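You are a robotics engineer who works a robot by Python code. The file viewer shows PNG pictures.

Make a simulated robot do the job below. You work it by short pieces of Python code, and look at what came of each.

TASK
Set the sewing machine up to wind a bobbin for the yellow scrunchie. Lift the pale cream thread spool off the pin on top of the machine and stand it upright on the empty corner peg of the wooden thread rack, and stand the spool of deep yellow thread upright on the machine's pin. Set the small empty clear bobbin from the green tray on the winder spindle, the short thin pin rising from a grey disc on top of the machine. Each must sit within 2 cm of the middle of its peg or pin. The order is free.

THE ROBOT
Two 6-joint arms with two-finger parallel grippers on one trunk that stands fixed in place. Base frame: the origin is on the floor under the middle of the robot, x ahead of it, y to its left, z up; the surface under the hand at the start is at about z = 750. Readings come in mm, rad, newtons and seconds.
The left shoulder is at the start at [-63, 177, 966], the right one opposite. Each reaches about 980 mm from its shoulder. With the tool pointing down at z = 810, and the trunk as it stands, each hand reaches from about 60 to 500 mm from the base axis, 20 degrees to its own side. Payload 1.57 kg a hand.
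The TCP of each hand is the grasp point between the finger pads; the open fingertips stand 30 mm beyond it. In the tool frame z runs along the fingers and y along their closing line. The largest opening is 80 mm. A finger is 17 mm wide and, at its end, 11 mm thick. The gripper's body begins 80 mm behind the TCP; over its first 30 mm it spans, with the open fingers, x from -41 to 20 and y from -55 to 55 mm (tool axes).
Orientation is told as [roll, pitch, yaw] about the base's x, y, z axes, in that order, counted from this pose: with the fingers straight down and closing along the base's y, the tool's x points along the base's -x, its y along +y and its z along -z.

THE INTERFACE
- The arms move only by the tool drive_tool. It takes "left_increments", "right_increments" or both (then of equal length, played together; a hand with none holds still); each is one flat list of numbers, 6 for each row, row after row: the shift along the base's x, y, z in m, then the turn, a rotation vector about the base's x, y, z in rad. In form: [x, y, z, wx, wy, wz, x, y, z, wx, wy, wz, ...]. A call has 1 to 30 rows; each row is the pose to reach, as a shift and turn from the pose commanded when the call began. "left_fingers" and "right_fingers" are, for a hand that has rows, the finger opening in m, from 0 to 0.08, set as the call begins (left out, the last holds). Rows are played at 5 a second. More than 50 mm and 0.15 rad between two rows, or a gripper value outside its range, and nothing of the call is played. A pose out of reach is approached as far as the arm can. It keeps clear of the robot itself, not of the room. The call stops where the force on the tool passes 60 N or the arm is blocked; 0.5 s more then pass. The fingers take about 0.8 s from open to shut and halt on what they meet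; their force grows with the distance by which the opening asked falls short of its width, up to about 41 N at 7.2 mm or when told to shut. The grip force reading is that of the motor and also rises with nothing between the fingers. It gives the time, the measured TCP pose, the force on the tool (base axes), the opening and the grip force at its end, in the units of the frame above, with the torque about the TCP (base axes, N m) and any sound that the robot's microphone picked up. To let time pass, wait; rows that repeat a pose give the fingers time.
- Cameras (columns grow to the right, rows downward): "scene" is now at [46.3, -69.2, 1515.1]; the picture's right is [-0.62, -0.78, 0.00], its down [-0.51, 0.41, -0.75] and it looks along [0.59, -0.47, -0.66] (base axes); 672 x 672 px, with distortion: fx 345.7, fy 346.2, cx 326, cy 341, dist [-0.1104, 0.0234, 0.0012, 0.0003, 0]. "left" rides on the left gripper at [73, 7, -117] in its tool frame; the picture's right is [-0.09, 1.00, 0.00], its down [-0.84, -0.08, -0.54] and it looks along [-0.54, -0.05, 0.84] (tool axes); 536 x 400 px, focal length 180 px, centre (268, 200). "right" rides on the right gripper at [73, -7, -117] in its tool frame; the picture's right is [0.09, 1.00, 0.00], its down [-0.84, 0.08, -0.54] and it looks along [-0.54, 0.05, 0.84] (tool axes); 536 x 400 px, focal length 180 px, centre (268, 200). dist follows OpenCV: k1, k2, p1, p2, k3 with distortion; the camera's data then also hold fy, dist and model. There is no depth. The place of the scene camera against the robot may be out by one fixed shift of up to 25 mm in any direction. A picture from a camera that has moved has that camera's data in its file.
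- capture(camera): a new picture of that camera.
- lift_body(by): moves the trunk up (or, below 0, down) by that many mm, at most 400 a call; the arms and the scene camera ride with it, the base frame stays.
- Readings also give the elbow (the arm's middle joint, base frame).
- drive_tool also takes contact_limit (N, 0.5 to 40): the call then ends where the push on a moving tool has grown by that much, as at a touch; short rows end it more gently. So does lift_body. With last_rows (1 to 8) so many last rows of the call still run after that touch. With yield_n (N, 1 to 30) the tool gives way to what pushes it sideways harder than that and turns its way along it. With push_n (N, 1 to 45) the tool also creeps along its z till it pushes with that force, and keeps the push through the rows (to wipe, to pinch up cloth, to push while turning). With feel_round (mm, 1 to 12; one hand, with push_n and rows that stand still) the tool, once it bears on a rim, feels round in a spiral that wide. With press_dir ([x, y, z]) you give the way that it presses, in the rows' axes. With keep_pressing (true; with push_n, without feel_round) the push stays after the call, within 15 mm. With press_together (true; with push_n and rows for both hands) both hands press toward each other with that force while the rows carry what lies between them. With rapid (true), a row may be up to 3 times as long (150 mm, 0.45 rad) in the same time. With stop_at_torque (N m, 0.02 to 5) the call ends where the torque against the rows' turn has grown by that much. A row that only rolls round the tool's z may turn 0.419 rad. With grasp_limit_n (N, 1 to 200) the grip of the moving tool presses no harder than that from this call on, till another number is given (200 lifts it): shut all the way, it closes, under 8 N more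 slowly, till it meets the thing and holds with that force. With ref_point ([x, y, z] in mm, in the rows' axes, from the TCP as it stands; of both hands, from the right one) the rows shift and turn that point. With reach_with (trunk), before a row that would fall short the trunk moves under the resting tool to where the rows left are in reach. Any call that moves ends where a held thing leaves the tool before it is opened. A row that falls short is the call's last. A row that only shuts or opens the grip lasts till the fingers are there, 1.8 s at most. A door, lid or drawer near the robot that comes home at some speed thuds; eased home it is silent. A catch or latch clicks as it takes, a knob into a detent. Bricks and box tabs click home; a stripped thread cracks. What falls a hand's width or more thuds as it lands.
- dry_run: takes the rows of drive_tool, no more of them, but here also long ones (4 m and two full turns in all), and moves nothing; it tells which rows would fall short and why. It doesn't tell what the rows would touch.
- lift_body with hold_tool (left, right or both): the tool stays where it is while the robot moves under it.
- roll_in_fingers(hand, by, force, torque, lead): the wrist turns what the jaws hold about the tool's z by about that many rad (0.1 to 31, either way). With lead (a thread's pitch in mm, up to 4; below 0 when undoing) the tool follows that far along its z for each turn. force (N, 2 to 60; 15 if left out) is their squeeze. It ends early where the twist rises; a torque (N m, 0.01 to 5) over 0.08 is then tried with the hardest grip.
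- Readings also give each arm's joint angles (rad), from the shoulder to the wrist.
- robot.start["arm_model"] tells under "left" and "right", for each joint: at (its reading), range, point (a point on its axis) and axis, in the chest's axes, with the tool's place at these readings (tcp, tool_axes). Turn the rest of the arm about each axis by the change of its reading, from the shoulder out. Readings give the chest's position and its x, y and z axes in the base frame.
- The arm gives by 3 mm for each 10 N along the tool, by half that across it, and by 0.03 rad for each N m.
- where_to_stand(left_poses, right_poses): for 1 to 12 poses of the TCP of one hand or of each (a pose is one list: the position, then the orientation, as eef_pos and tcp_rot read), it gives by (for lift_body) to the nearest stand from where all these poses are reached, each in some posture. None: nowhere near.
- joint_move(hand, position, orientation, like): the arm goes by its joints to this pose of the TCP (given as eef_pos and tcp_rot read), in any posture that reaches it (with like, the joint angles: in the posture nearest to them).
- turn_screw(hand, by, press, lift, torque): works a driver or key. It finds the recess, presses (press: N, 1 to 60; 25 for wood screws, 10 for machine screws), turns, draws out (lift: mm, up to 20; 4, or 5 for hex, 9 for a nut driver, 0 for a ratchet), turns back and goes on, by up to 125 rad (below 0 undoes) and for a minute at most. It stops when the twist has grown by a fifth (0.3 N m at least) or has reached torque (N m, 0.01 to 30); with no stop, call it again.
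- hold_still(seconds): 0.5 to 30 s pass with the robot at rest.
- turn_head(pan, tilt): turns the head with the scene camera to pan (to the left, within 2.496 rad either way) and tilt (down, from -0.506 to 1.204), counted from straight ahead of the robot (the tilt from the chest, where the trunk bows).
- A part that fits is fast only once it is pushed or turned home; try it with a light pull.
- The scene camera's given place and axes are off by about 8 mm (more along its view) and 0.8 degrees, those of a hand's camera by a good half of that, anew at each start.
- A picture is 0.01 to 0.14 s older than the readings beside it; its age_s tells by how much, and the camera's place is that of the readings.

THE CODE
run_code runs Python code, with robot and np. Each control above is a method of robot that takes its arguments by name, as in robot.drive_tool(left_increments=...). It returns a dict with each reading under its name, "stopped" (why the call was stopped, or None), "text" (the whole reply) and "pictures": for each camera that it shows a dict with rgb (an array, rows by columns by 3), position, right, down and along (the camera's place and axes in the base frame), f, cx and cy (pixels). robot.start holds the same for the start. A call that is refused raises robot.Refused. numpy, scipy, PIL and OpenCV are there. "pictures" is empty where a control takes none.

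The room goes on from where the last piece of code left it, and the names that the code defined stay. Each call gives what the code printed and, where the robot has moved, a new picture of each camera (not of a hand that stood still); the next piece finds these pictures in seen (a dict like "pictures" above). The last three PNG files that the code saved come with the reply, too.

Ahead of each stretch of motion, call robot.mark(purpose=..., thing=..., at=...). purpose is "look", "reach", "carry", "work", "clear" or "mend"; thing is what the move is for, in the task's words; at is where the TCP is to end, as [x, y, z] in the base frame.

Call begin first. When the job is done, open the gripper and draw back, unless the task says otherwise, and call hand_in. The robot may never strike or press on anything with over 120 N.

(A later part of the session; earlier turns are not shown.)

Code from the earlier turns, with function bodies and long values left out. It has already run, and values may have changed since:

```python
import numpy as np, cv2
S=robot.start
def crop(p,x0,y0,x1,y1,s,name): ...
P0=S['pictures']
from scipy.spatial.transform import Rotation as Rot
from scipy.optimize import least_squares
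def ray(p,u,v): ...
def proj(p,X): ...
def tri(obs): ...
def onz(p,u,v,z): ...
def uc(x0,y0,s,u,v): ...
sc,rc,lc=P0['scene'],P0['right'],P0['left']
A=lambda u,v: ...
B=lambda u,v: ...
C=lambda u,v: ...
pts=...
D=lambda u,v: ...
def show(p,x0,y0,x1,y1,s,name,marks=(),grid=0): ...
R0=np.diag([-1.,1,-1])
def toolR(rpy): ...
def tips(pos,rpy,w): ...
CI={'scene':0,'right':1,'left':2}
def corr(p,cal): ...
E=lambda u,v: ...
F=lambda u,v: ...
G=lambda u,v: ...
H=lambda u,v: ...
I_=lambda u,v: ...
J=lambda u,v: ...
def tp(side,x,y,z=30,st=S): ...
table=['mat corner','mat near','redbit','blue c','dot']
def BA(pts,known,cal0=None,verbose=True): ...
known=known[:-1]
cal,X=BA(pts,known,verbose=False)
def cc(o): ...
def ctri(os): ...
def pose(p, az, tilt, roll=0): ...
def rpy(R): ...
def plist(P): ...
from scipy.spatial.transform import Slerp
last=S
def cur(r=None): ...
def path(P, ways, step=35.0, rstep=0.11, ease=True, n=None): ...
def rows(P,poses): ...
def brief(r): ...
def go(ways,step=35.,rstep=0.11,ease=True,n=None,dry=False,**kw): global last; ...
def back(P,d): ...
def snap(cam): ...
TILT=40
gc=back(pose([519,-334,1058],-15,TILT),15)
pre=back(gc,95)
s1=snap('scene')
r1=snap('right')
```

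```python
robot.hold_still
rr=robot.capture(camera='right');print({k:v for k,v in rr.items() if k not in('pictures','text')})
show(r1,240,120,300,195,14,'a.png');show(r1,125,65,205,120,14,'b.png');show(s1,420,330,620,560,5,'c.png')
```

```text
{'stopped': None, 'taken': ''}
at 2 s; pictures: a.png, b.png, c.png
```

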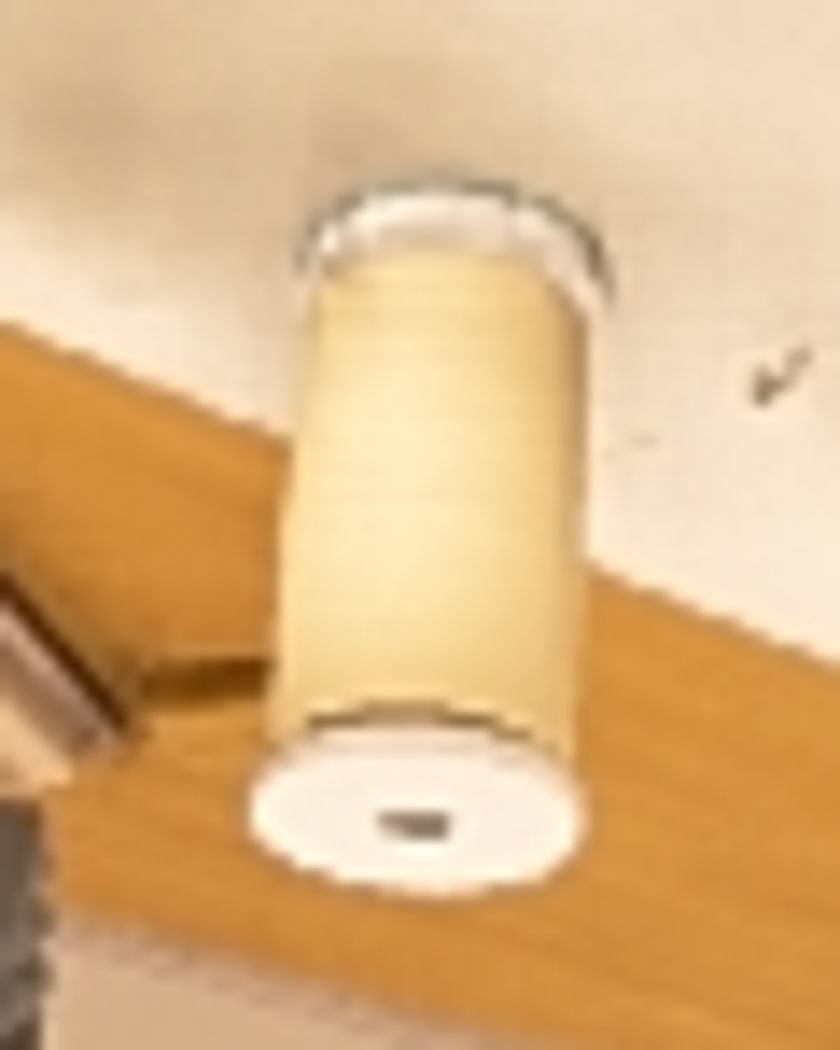

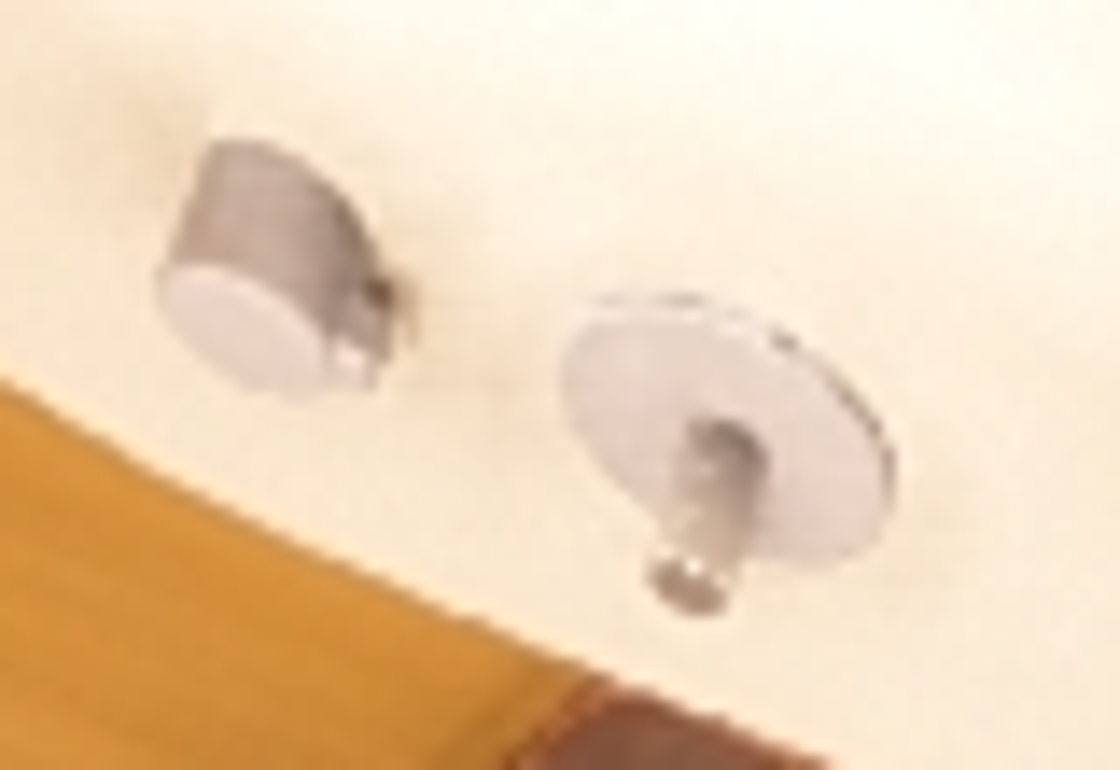

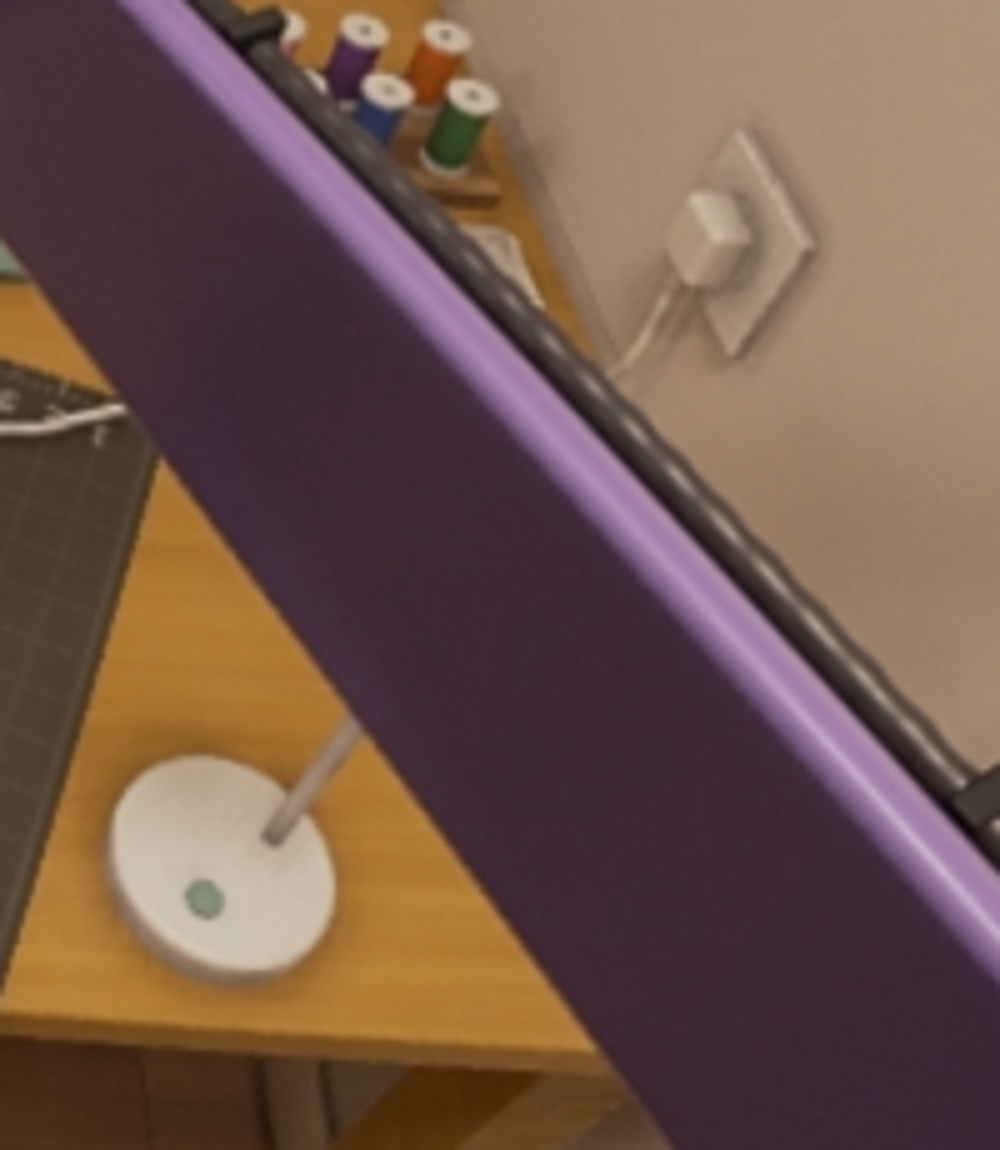

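```python
def camM(p):
    M=np.array([p['right'],p['down'],p['along']],float).T;U,_,Vt=np.linalg.svd(M);return U@Vt
Pt,Rt=cur(S); Mrel=Rt.T@camM(rc); trel=Rt.T@(rc['position']-Pt);print(trel,Mrel.round(3))
def tcp_of(p):
    R=camM(p)@Mrel.T;return np.array(p['position'])-R@trel,R
print(tcp_of(r1)[0],rpy(tcp_of(r1)[1]),r1['age_s'])
K1=lambda u,v:(r1,*uc(240,120,14,u,v));K2=lambda u,v:(r1,*uc(125,65,14,u,v));K3=lambda u,v:(s1,*uc(420,330,5,u,v))
pts['cream top'].append(K1(416,822));pts['spindle base'].append(K2(726,440))
pts['lamp btn']=[E(368,185),K3(204,899),(lc,*uc(0,0,5,390,57))]
pts['lamp neck']=[E(285,174),K3(272,838),(lc,*uc(0,0,5,295,66))]
del pts['stop']
show(r1,0,0,80,70,12,'a.png');show(r1,280,0,420,150,7,'b.png');show(r1,420,70,536,190,8,'c.png')
```

```text
[  72.3   -6.8 -116.2] [[ 0.094 -0.837 -0.539]
 [ 0.996  0.079  0.052]
 [-0.001 -0.541  0.841]]
[ 451.39945591 -312.92804448 1140.39096064] [-0.0026396  -0.69924782 -0.26115938] 0.053
at 2 s; pictures: a.png, b.png, c.png
```

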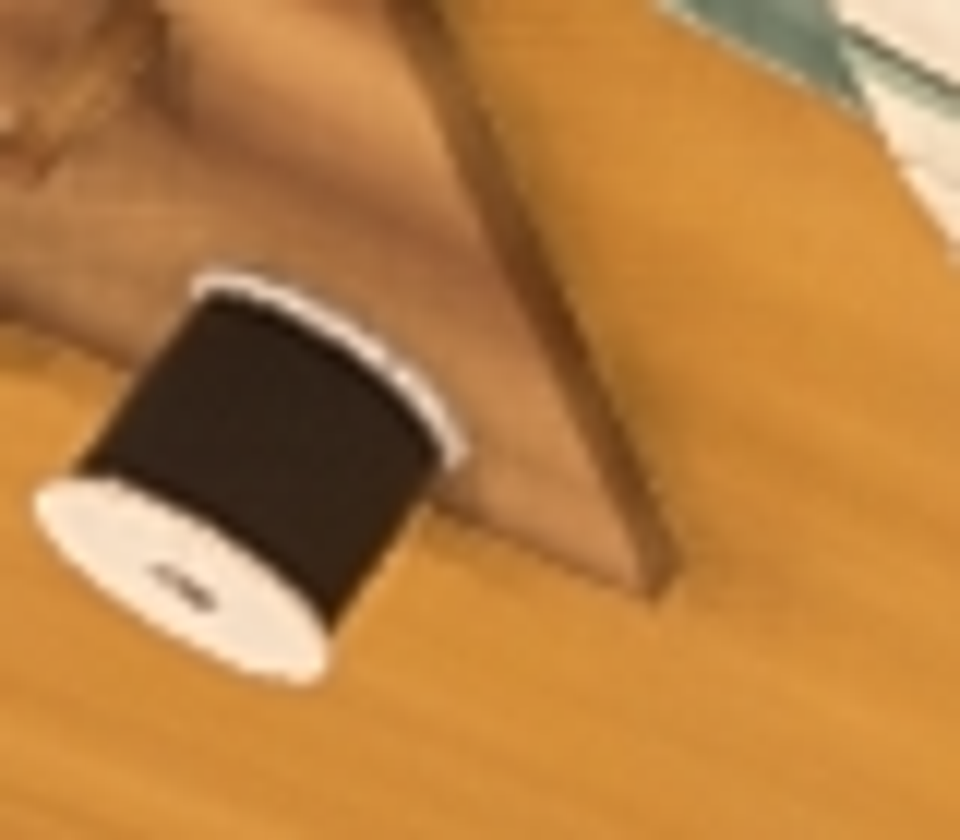

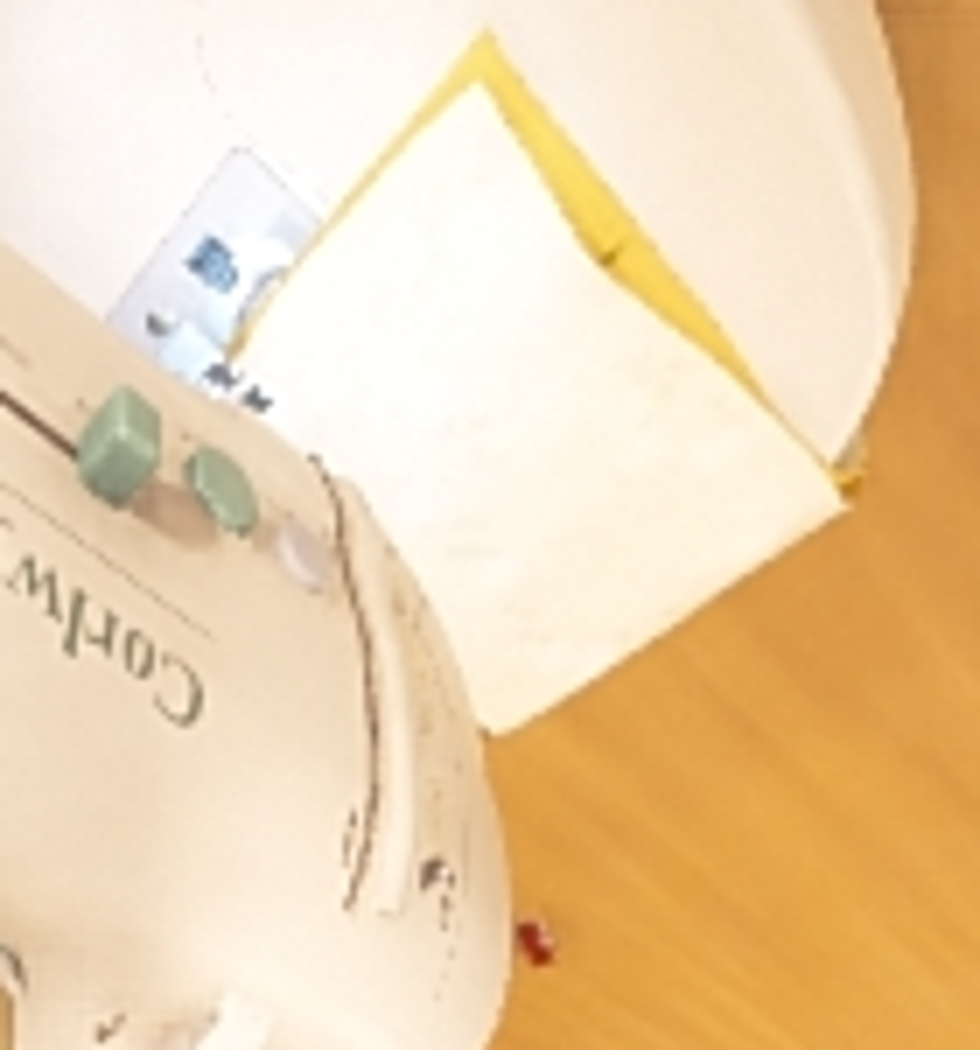

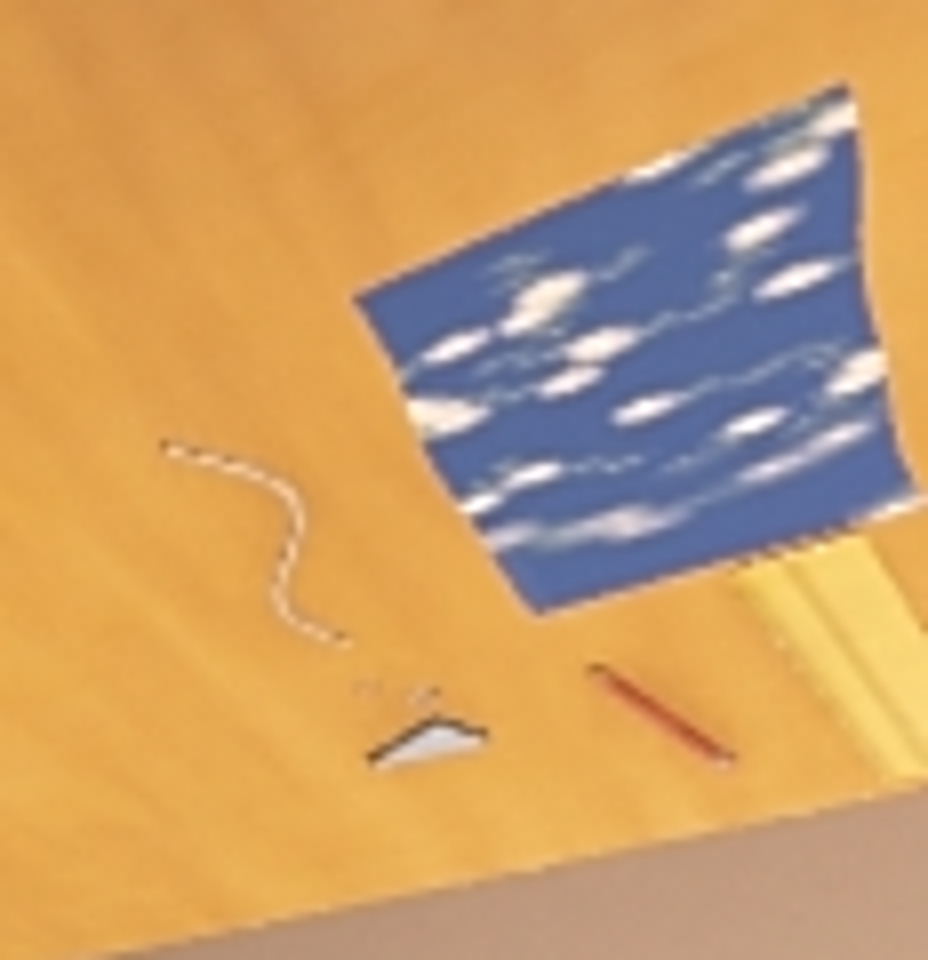

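```python
L1=lambda u,v:(r1,*uc(0,0,12,u,v));L2=lambda u,v:(r1,*uc(280,0,7,u,v));L3=lambda u,v:(r1,*uc(420,70,8,u,v))
pts['black top'].append(L1(183,585));pts['cloth c'].append(L2(487,28));pts['slider'].append(L2(120,440));pts['redbit'].append(L2(537,944));pts['blue c'].append(L3(352,299))
pts['rack c']=[L1(652,600),C(391,498),A(274,213),D(213,295)]
cal,X=BA(pts,known)
def circ(c,r,n=24): return [np.array(c)+r*np.array([np.cos(a),np.sin(a),0]) for a in np.linspace(0,2*np.pi,n,endpoint=False)]
c=X['cream top'];q=corr(r1,cal)
show(q,240,120,300,195,14,'a.png',circ(c,14.5)+circ(c-[0,0,56],14.5))
```

```text
[[ -6.7  23.4   5.9   3.3  -0.6  -0. ]
 [ -3.3  -5.3  -2.8   5.9 -12.3  -0.3]
 [ -1.7  -0.9   9.4  -3.5   1.8  -3.8]]
cream top [ 518.  -333.8 1086. ] [0.2, 0.5, 0.1, 0.2]
spindle base [ 436.9 -416.4 1030.7] [0.3, 0.1, 0.1, 0.2]
yellow top [ 380.3 -848.8  820.6] [0.4, 0.2, 0.3]
black top [ 458.3 -854.5  817.9] [0.1, 0.3, 0.4, 0.2]
white [ 420.5 -890.2  818.5] [0.4, 0.2, 0.2]
red [ 343.8 -885.2  820.8] [0.2, 0.2]
green [ 272.5 -962.9  817.5] [0.1, 0.0]
orange [  312.1 -1003.3   817.8] [0.0, 0.0]
peg base [ 420.  -816.5  765.3] [0.6, 0.3, 0.4]
bobbin [ 385.4 -755.4  760.2] [0.1, 0.1, 0.1]
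mat corner [ 268.  -669.7  751.9] [0.7, 0.9]
tray c [ 323.2 -744.1  761.2] [0.6, 0.3, 0.4]
tray c2 [ 453.4 -706.7  762.1] [0.2, 0.3]
mat near [ 115.1 -343.4  744.8] [0.9, 0.4]
redbit [ 894.7 -121.   750.8] [0.2, 0.3, 0.2, 0.4]
blk c1 [ 951.4 -172.   803.2] [0.0, 0.0]
blue c [812.4 136.5 747.1] [0.3, 0.1, 0.2]
cloth c [ 496.4 -229.2  824.8] [0.4, 1.3, 0.1, 0.3]
slider [ 470.1 -299.9  963.5] [0.3, 0.0, 0.7, 0.3]
dot [ 691.1 -715.1  748.6] [0.3, 0.1, 0.4]
lamp btn [  97.2 -463.3  767.7] [0.1, 0.0, 0.1]
lamp neck [  95.8 -508.2  768.9] [0.6, 1.1, 0.7]
rack c [ 497.2 -850.2  760.6] [0.7, 0.2, 0.1, 1.4]
[[0.4, 0.5], [0.8, -0.1], [-0.4, -0.1], [-0.5, -0.7], [0.3, -0.5], [0.2, -0.2], [-0.5, -0.0], [-0.5, 0.7], [0.3, 0.0], [1.1, 0.1], [0.4, 0.0], [-0.5, -0.2], [-1.9, -0.1]]
at 2 s; pictures: a.png
```

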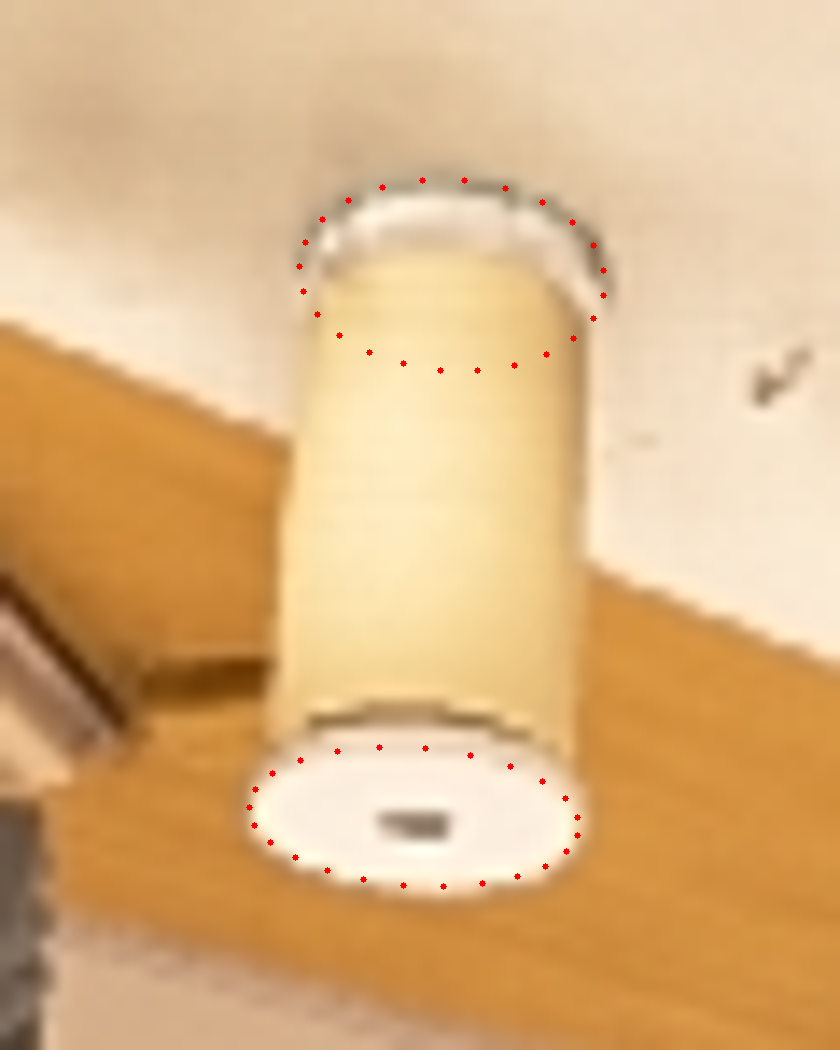

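```python
print(ctri([A(683,716),E(352,102)]))
robot.mark(purpose='reach',thing='pale cream thread spool (trunk up so the arm clears the lamp)',at=cur()[0].tolist())
last=robot.lift_body(by=78,hold_tool='right');print(last['text'])
s2=snap('scene');r2=snap('right');print(s2['position'],s2['along'])
```

```text
(array([ 134.1, -440.4, 1083.7]), [1.0, 1.0])
time: 4.2
left_eef_pos: [347.8, -26.4, 1344.3]
left_tcp_rot: [0.001, -0.001, 0.0]
left_ft_force: [0.4, 0.2, 0.5]
left_wrist_torque: [0.0, 0.01, 0.01]
left_width: 79.9
left_grasp_force: 0.1
left_joint angles: [-0.55, 0.127, 0.0, 0.881, -0.037, 1.51, 0.552]
left_elbow: [39.1, 154.0, 1384.1]
right_eef_pos: [451.3, -313.9, 1140.1]
right_tcp_rot: [-0.005, -0.699, -0.257]
right_ft_force: [-0.7, -0.6, 1.2]
right_wrist_torque: [0.0, 0.01, -0.01]
right_width: 54.8
right_grasp_force: 0.0
right_joint angles: [0.309, -0.239, 0.0, 1.726, 0.059, 0.808, -0.066]
right_elbow: [-71.6, -151.7, 1381.9]
trunk travel left (down, up): [-328.0, 0.0]
chest position: [-50.3, 0.7, 1049.5]
chest axes: [[0.9976, 0.0, -0.0686], [0.0, 1.0, 0.0], [0.0686, 0.0, 0.9976]]
head pan, tilt: [-0.674, 0.717]
[  41.5  -69.2 1596.4] [ 0.5896 -0.4701 -0.6568]
at 4 s; pictures: scene, left
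```

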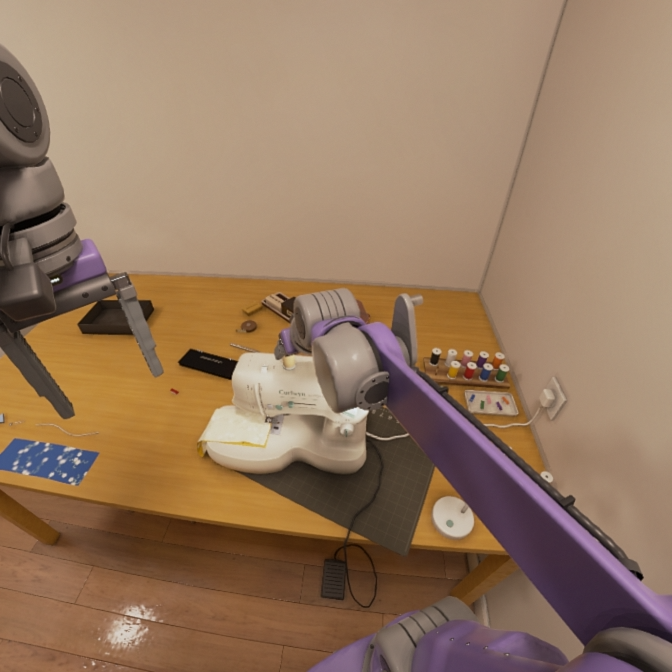

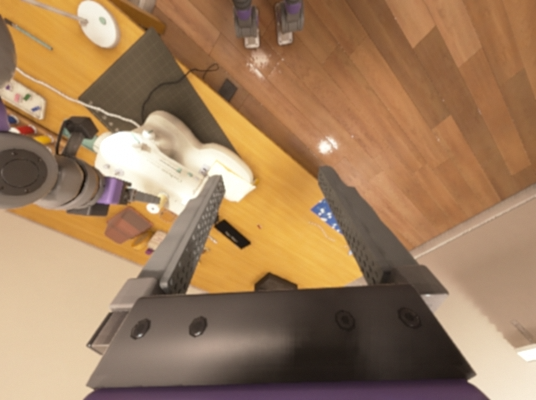

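```python
robot.mark(purpose='look',thing='desk lamp beside the way to the thread rack',at=cur()[0].tolist())
last=robot.turn_head(pan=-1.25,tilt=0.85);brief(last)
s3=snap('scene');print(s3['position'],s3['along'])
```

```text
stopped None | time 5.6 | right_eef_pos [452.6, -314.5, 1140.7] | right_tcp_rot [-0.003, -0.699, -0.257] | right_ft_force [0.3, -0.8, 0.0] | right_wrist_torque [-0.02, -0.01, 0.0] | right_width 54.8 | right_grasp_force 0.0 | right_joint angles [0.309, -0.239, 0.0, 1.726, 0.061, 0.808, -0.066] | right_elbow [-71.6, -151.7, 1381.9] | chest position [-49.0, -0.3, 1048.8] | 
[ -11.5  -96.3 1582.2] [ 0.2075 -0.6252 -0.7524]
at 6 s; pictures: scene
```

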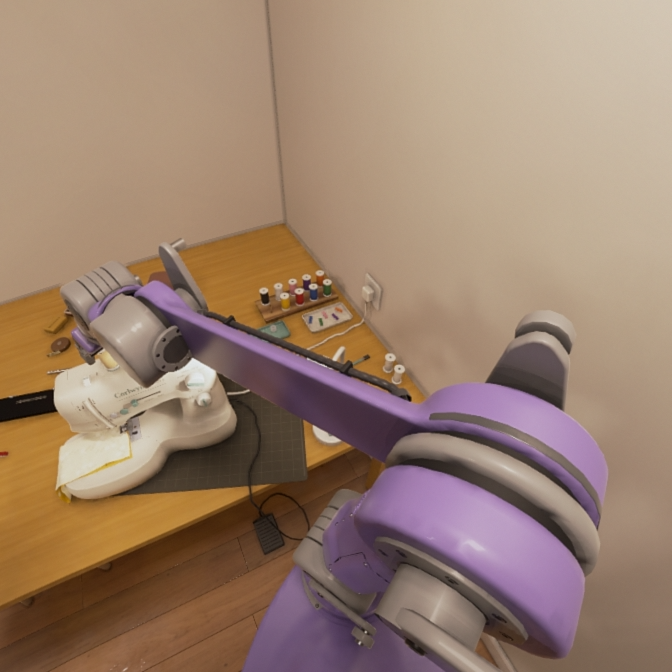

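```python
l2=snap('left')
show(s3,290,320,430,460,7,'a.png');show(l2,0,0,160,120,7,'b.png');show(rc,200,0,300,70,11,'c.png')
```

```text
at 6 s; pictures: a.png, b.png, c.png
```

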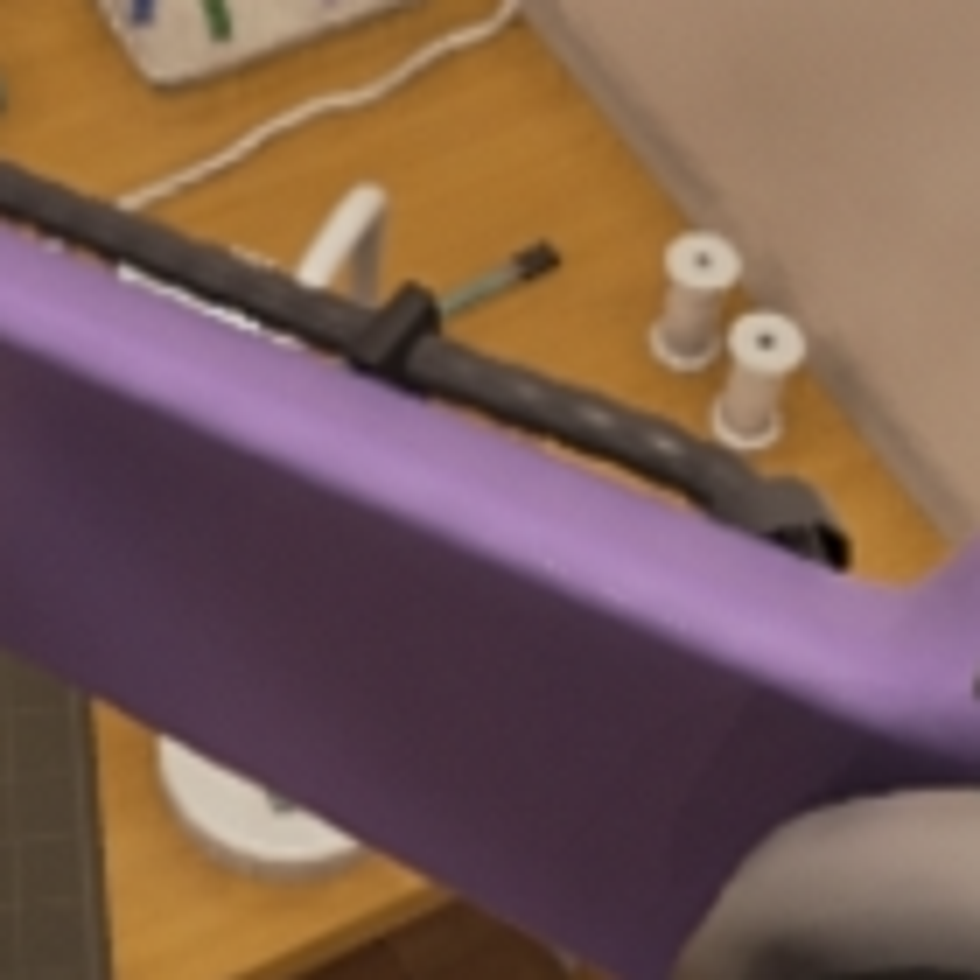

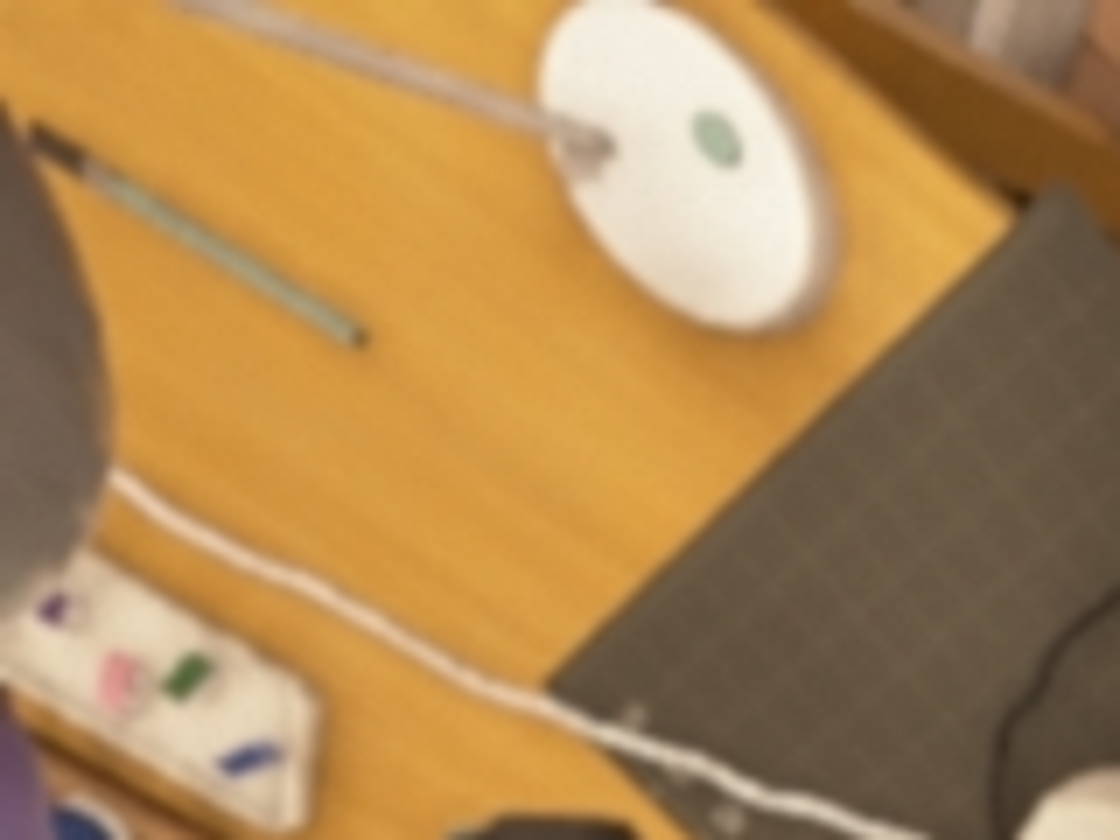

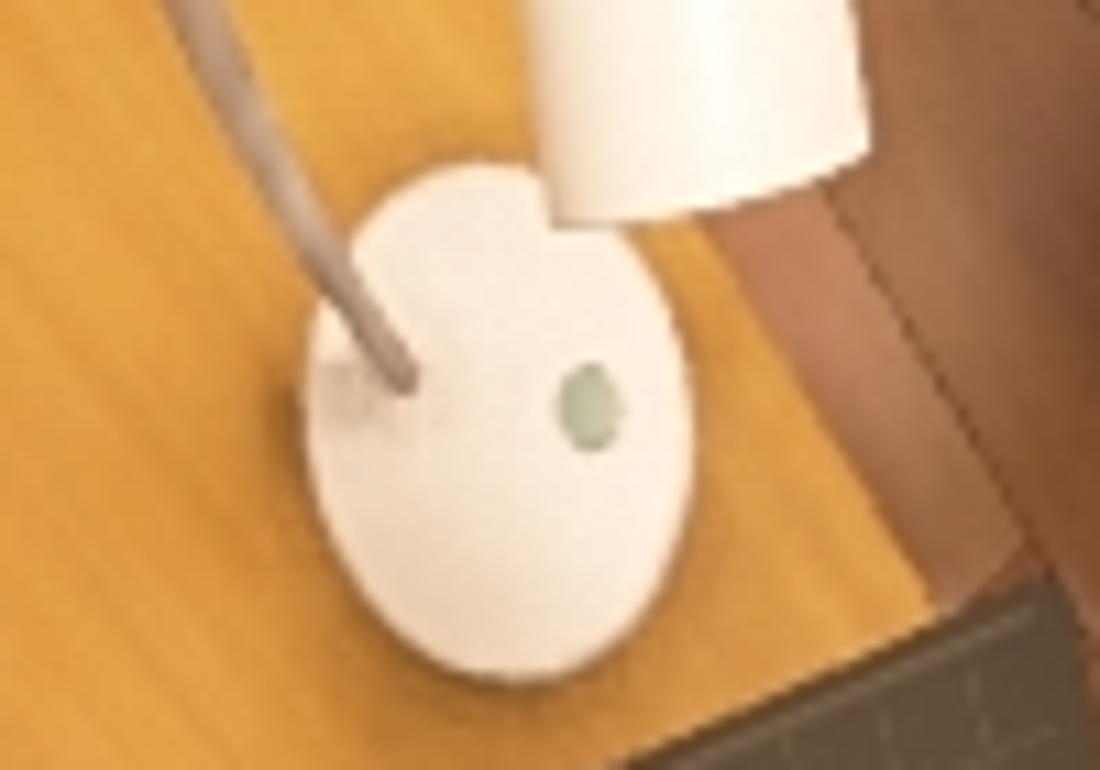

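```python
def onx(p,u,v,x):
    o,d=ray(p,u,v);return (o+d*(x-o[0])/d[0]).round(1)
M1=lambda u,v:(s3,*uc(290,320,7,u,v))
for uv in [(368,195),(340,235),(310,280),(366,295)]: print(uv,[onx(*cc(M1(*uv)),x) for x in (93,96,99)])
print('chk',proj(corr(s3,cal),X['lamp btn']),uc(290,320,7,282,798),proj(corr(s3,cal),X['yellow top']))
print('rc neck',onx(*cc((rc,*uc(200,0,11,195,0))),96))
print('head edge',[onz(*cc(M1(122,268)),z) for z in(1060,1084,1100)],[onz(*cc(M1(235,250)),z) for z in(1060,1084,1100)])
print('corner proj',(proj(corr(s3,cal),[134,-440,1084])-[290,320])*7)
chest=np.array([-49.6,0.3,1049.2]);CA=np.array([[0.9976,0,-0.0686],[0,1,0],[0.0686,0,0.9976]])
def arm(P,chest=chest):
    w=P[0]-P[1][:,2]*220;l=CA@(w-chest)-[30,-176.6,0]
    r=np.hypot(l[0],l[1])-100;z=l[2];d=np.hypot(r,z);e=np.array([l[0],l[1],0])/np.hypot(l[0],l[1])
    if d>660: return None
    q2=np.arctan2(r,z)-np.arccos((343.2**2+d*d-316.8**2)/(2*343.2*d))
    W=lambda v:chest+CA.T@(v+[30,-176.6,0])
    el=343.2*(np.sin(q2)*e+[0,0,np.cos(q2)])
    return W(np.zeros(3)),W(el),W(r*e+[0,0,z]),w,q2
print(arm(cur()))
lamp=np.array([[x,y,1090] for x in np.linspace(55,137,6) for y in(-445,-425,-400)]+[[96,-470,1095],[96,-500,1075],[96,-515,1040],[96,-520,1000]],float)
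def segd(a,b,pp):
    t=np.clip((pp-a)@(b-a)/((b-a)@(b-a)),0,1);return np.linalg.norm(pp-a-t[:,None]*(b-a),axis=1).min()
def clr(P):
    a=arm(P)
    if a is None: return None
    return dict(el=a[1].round(),up=round(segd(a[0],a[1],lamp)),fore=round(segd(a[1],a[2],lamp)),wrist=round(segd(a[2],a[3],lamp)),w=a[3].round())
for name,p in [('yellow',[380,-849,792]),('bob',[385,-755,755])]:
  for az in(-50,-65,-80):
    for t in (20,30,40,50): print(name,az,t,clr(back(pose(p,az,t),15 if name=='yellow' else 27)))
```

```text
(368, 195) [array([  93. , -483.4, 1074.6]), array([  96. , -495.2, 1060.3]), array([  99. , -507. , 1046.1])]
(340, 235) [array([  93. , -457. , 1088.6]), array([  96. , -468. , 1074.7]), array([  99. , -479. , 1060.8])]
(310, 280) [array([  93. , -431. , 1101.4]), array([  96. , -441.3, 1087.9]), array([  99. , -451.5, 1074.4])]
(366, 295) [array([  93. , -487.3, 1027.1]), array([  96. , -499.1, 1011.5]), array([  99. , -511. ,  995.8])]
chk [333.85928667 432.44984731] (329.85714285714283, 433.57142857142856) [286.80218559 295.34931525]
rc neck [  96.  -502.   998.8]
head edge [array([ 150.8, -450.6, 1060. ]), array([ 143.1, -432.9, 1084. ]), array([ 138. , -421.2, 1100. ])] [array([ 124.3, -465.9, 1060. ]), array([ 117.9, -447.5, 1084. ]), array([ 113.6, -435.2, 1100. ])]
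corner proj [162.39192836 253.21867841]
(array([ -19.672, -176.3  , 1047.142]), array([ -73.05895109, -151.77958351, 1385.26102865]), array([ 220.83113174, -247.34270775, 1315.61553548]), array([ 315.85807861, -277.88019915, 1309.10616711]), np.float64(-0.2361518413808814))
yellow -50 20 {'el': array([ 147., -453., 1163.]), 'up': 47, 'fore': 71, 'wrist': 257, 'w': array([ 328., -787., 1013.])}
yellow -50 30 {'el': array([ 141., -445., 1188.]), 'up': 66, 'fore': 80, 'wrist': 220, 'w': array([ 304., -759.,  996.])}
yellow -50 40 {'el': array([ 137., -442., 1197.]), 'up': 73, 'fore': 75, 'wrist': 189, 'w': array([ 283., -733.,  972.])}
yellow -50 50 {'el': array([ 136., -444., 1195.]), 'up': 71, 'fore': 64, 'wrist': 168, 'w': array([ 264., -711.,  943.])}
yellow -65 20 {'el': array([ 155., -448., 1164.]), 'up': 50, 'fore': 72, 'wrist': 262, 'w': array([ 346., -776., 1013.])}
yellow -65 30 {'el': array([ 153., -437., 1189.]), 'up': 69, 'fore': 82, 'wrist': 228, 'w': array([ 330., -743.,  996.])}
yellow -65 40 {'el': array([ 153., -431., 1199.]), 'up': 77, 'fore': 77, 'wrist': 200, 'w': array([ 316., -712.,  972.])}
yellow -65 50 {'el': array([ 156., -431., 1196.]), 'up': 76, 'fore': 67, 'wrist': 182, 'w': array([ 304., -686.,  943.])}
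yellow -80 20 {'el': array([ 163., -445., 1158.]), 'up': 46, 'fore': 71, 'wrist': 273, 'w': array([ 366., -770., 1013.])}
yellow -80 30 {'el': array([ 165., -432., 1182.]), 'up': 67, 'fore': 84, 'wrist': 245, 'w': array([ 360., -733.,  996.])}
yellow -80 40 {'el': array([ 169., -424., 1191.]), 'up': 76, 'fore': 84, 'wrist': 224, 'w': array([ 354., -700.,  972.])}
yellow -80 50 {'el': array([ 175., -421., 1189.]), 'up': 75, 'fore': 79, 'wrist': 212, 'w': array([ 349., -672.,  943.])}
bob -50 20 {'el': array([ 158., -417., 1215.]), 'up': 93, 'fore': 86, 'wrist': 199, 'w': array([ 331., -690.,  987.])}
bob -50 30 {'el': array([ 154., -412., 1226.]), 'up': 101, 'fore': 73, 'wrist': 166, 'w': array([ 306., -660.,  969.])}
bob -50 40 {'el': array([ 153., -414., 1224.]), 'up': 99, 'fore': 57, 'wrist': 144, 'w': array([ 283., -633.,  944.])}
bob -50 50 {'el': array([ 156., -421., 1212.]), 'up': 89, 'fore': 43, 'wrist': 139, 'w': array([ 263., -610.,  914.])}
bob -65 20 {'el': array([ 166., -411., 1215.]), 'up': 95, 'fore': 91, 'wrist': 209, 'w': array([ 349., -678.,  987.])}
bob -65 30 {'el': array([ 167., -403., 1225.]), 'up': 104, 'fore': 82, 'wrist': 183, 'w': array([ 333., -643.,  969.])}
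bob -65 40 {'el': array([ 171., -401., 1224.]), 'up': 105, 'fore': 72, 'wrist': 169, 'w': array([ 318., -611.,  944.])}
bob -65 50 {'el': array([ 178., -404., 1211.]), 'up': 96, 'fore': 66, 'wrist': 168, 'w': array([ 305., -584.,  914.])}
bob -80 20 {'el': array([ 175., -407., 1210.]), 'up': 94, 'fore': 97, 'wrist': 225, 'w': array([ 370., -672.,  987.])}
bob -80 30 {'el': array([ 180., -397., 1219.]), 'up': 104, 'fore': 95, 'wrist': 208, 'w': array([ 364., -633.,  969.])}
bob -80 40 {'el': array([ 187., -391., 1217.]), 'up': 105, 'fore': 93, 'wrist': 201, 'w': array([ 357., -599.,  944.])}
bob -80 50 {'el': array([ 198., -390., 1204.]), 'up': 99, 'fore': 91, 'wrist': 205, 'w': array([ 352., -569.,  914.])}
at 6 s; pictures: none, as the robot has not moved
```

```python
def totool(p):
    # camera expressed in tool frame (corrected)
    q=corr(p,cal);P,R=tcp_of(p);o=dict(q)
    o['position']=R.T@(q['position']-P)
    for k in('right','down','along'):o[k]=R.T@q[k]
    return o
rt=totool(rc);print(rt['position'])
for uv in [(297,157),(232,157),(160,272),(120,283),(95,330),(0,490),(836,205),(890,207),(968,338),(1015,350),(1030,395),(1140,530)]:
    print(uv,onx(rt,*uc(180,150,6,*uv),8.5))
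show(rc,100,160,440,330,4,'a.png')
```

```text
[  77.93150922  -10.63695807 -115.69120182]
(297, 157) [  8.5 -40.   28.2]
(232, 157) [  8.5 -48.9  26.4]
(160, 272) [  8.5 -49.6  -6. ]
(120, 283) [  8.5 -53.3  -9.1]
(95, 330) [  8.5 -52.8 -18.8]
(0, 490) [  8.5 -52.4 -44.1]
(836, 205) [ 8.5 39.4 27.3]
(890, 207) [ 8.5 47.8 28.1]
(968, 338) [ 8.5 47.9 -6.4]
(1015, 350) [ 8.5 53.1 -8.2]
(1030, 395) [  8.5  51.4 -17.3]
(1140, 530) [  8.5  54.1 -38.5]
at 6 s; pictures: a.png
```

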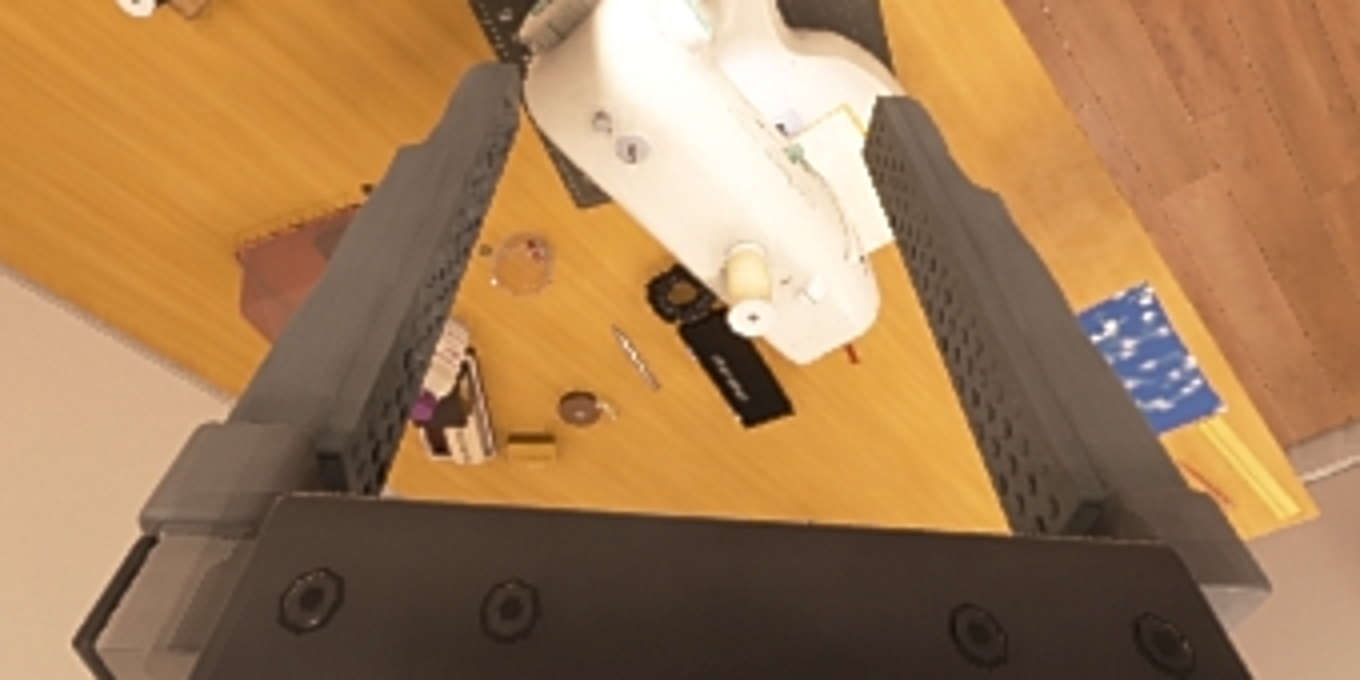

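```python
def sync():
    # TCP from the hand camera's pose (less noisy)
    p=snap('right');return p,tcp_of(p)
CT=X['cream top'].copy()
gc=back(pose(CT-[0,0,25],-15,TILT),19)
robot.mark(purpose='reach',thing='pale cream thread spool',at=gc[0].tolist())
go([back(gc,45),gc],step=22,right_fingers=0.044)
r3,P3=sync();print(P3[0],gc[0])
q=corr(r3,cal);show(q,210,140,340,250,8,'a.png',circ(CT,14.7)+circ(CT-[0,0,56],14.7))
```

```text
stopped None | time 6.9 | right_eef_pos [506.9, -330.0, 1075.1] | right_tcp_rot [-0.003, -0.699, -0.257] | right_ft_force [-0.9, 0.8, 0.6] | right_wrist_torque [-0.02, -0.02, 0.03] | right_width 44.0 | right_grasp_force 0.0 | right_joint angles [0.3, -0.002, 0.0, 1.96, 0.052, 0.806, -0.054] | right_elbow [3.2, -175.4, 1390.5] | chest position [-48.9, -0.4, 1048.8] | 
[ 507.75654899 -330.10869149 1075.77888119] [ 506.16305465 -330.63314336 1075.59526775]
at 7 s; pictures: scene, right, a.png
```

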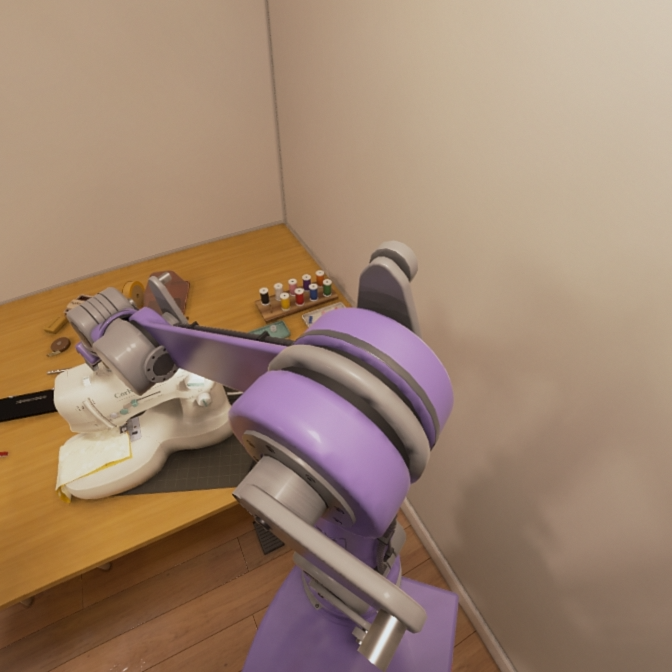

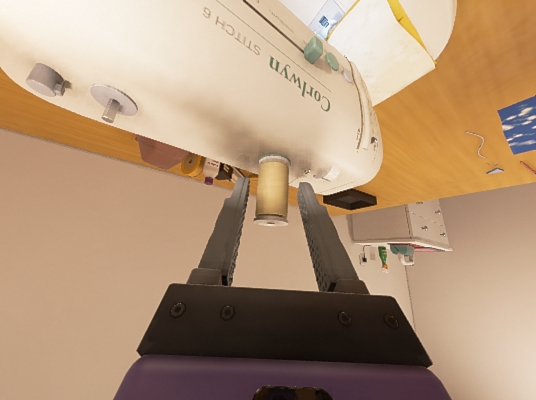

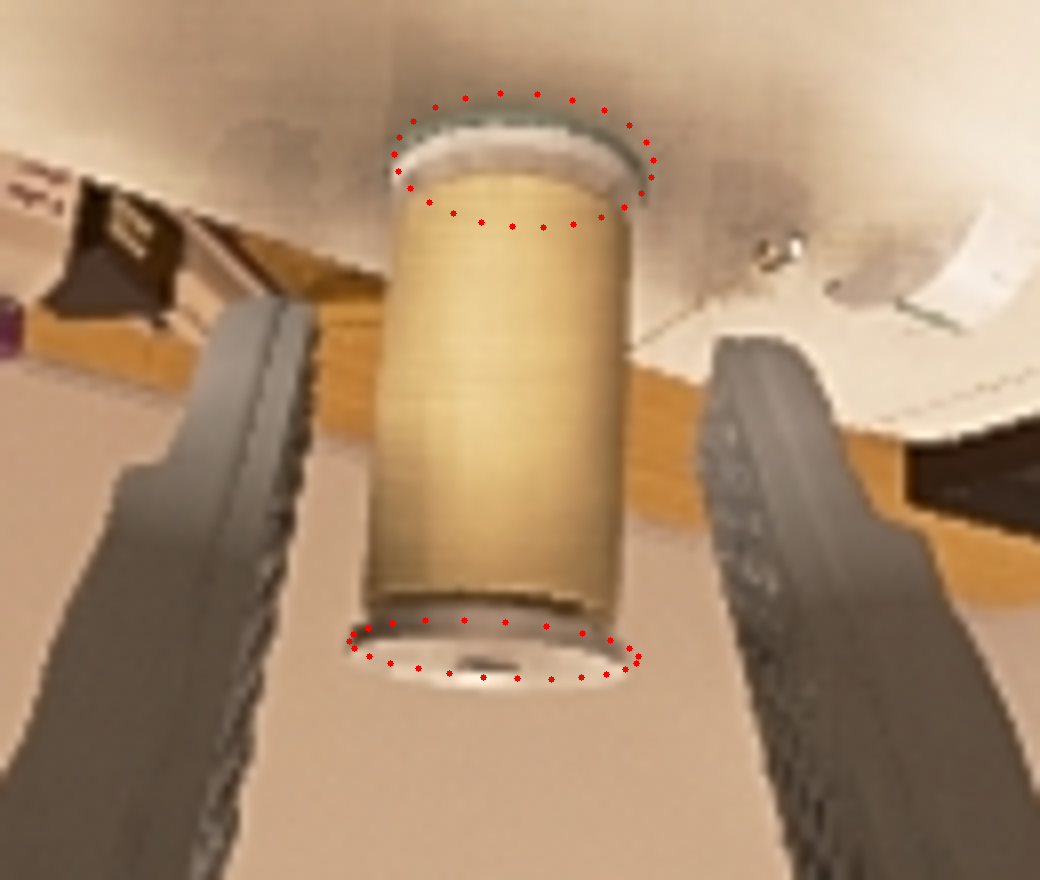

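```python
robot.mark(purpose='reach',thing='pale cream thread spool',at=gc[0].tolist())
last=robot.drive_tool(right_increments=[0]*6,right_fingers=0.0,grasp_limit_n=22);brief(last)
r4,P4=sync();print(P4[0]);show(r4,210,140,340,250,8,'a.png');show(r3,15,50,150,135,8,'b.png')
```

```text
stopped None | time 8.6 | right_eef_pos [505.0, -329.6, 1075.1] | right_tcp_rot [0.005, -0.692, -0.265] | right_ft_force [-0.7, 0.2, -0.1] | right_wrist_torque [-0.04, 0.01, 0.01] | right_width 27.7 | right_grasp_force 20.0 | right_joint angles [0.304, -0.002, 0.0, 1.957, 0.063, 0.812, -0.059] | right_elbow [3.2, -175.4, 1390.5] | chest position [-49.1, -0.3, 1048.8] | 
[ 505.19548859 -330.29217892 1077.00419443]
at 9 s; pictures: scene, right, a.png, b.png
```

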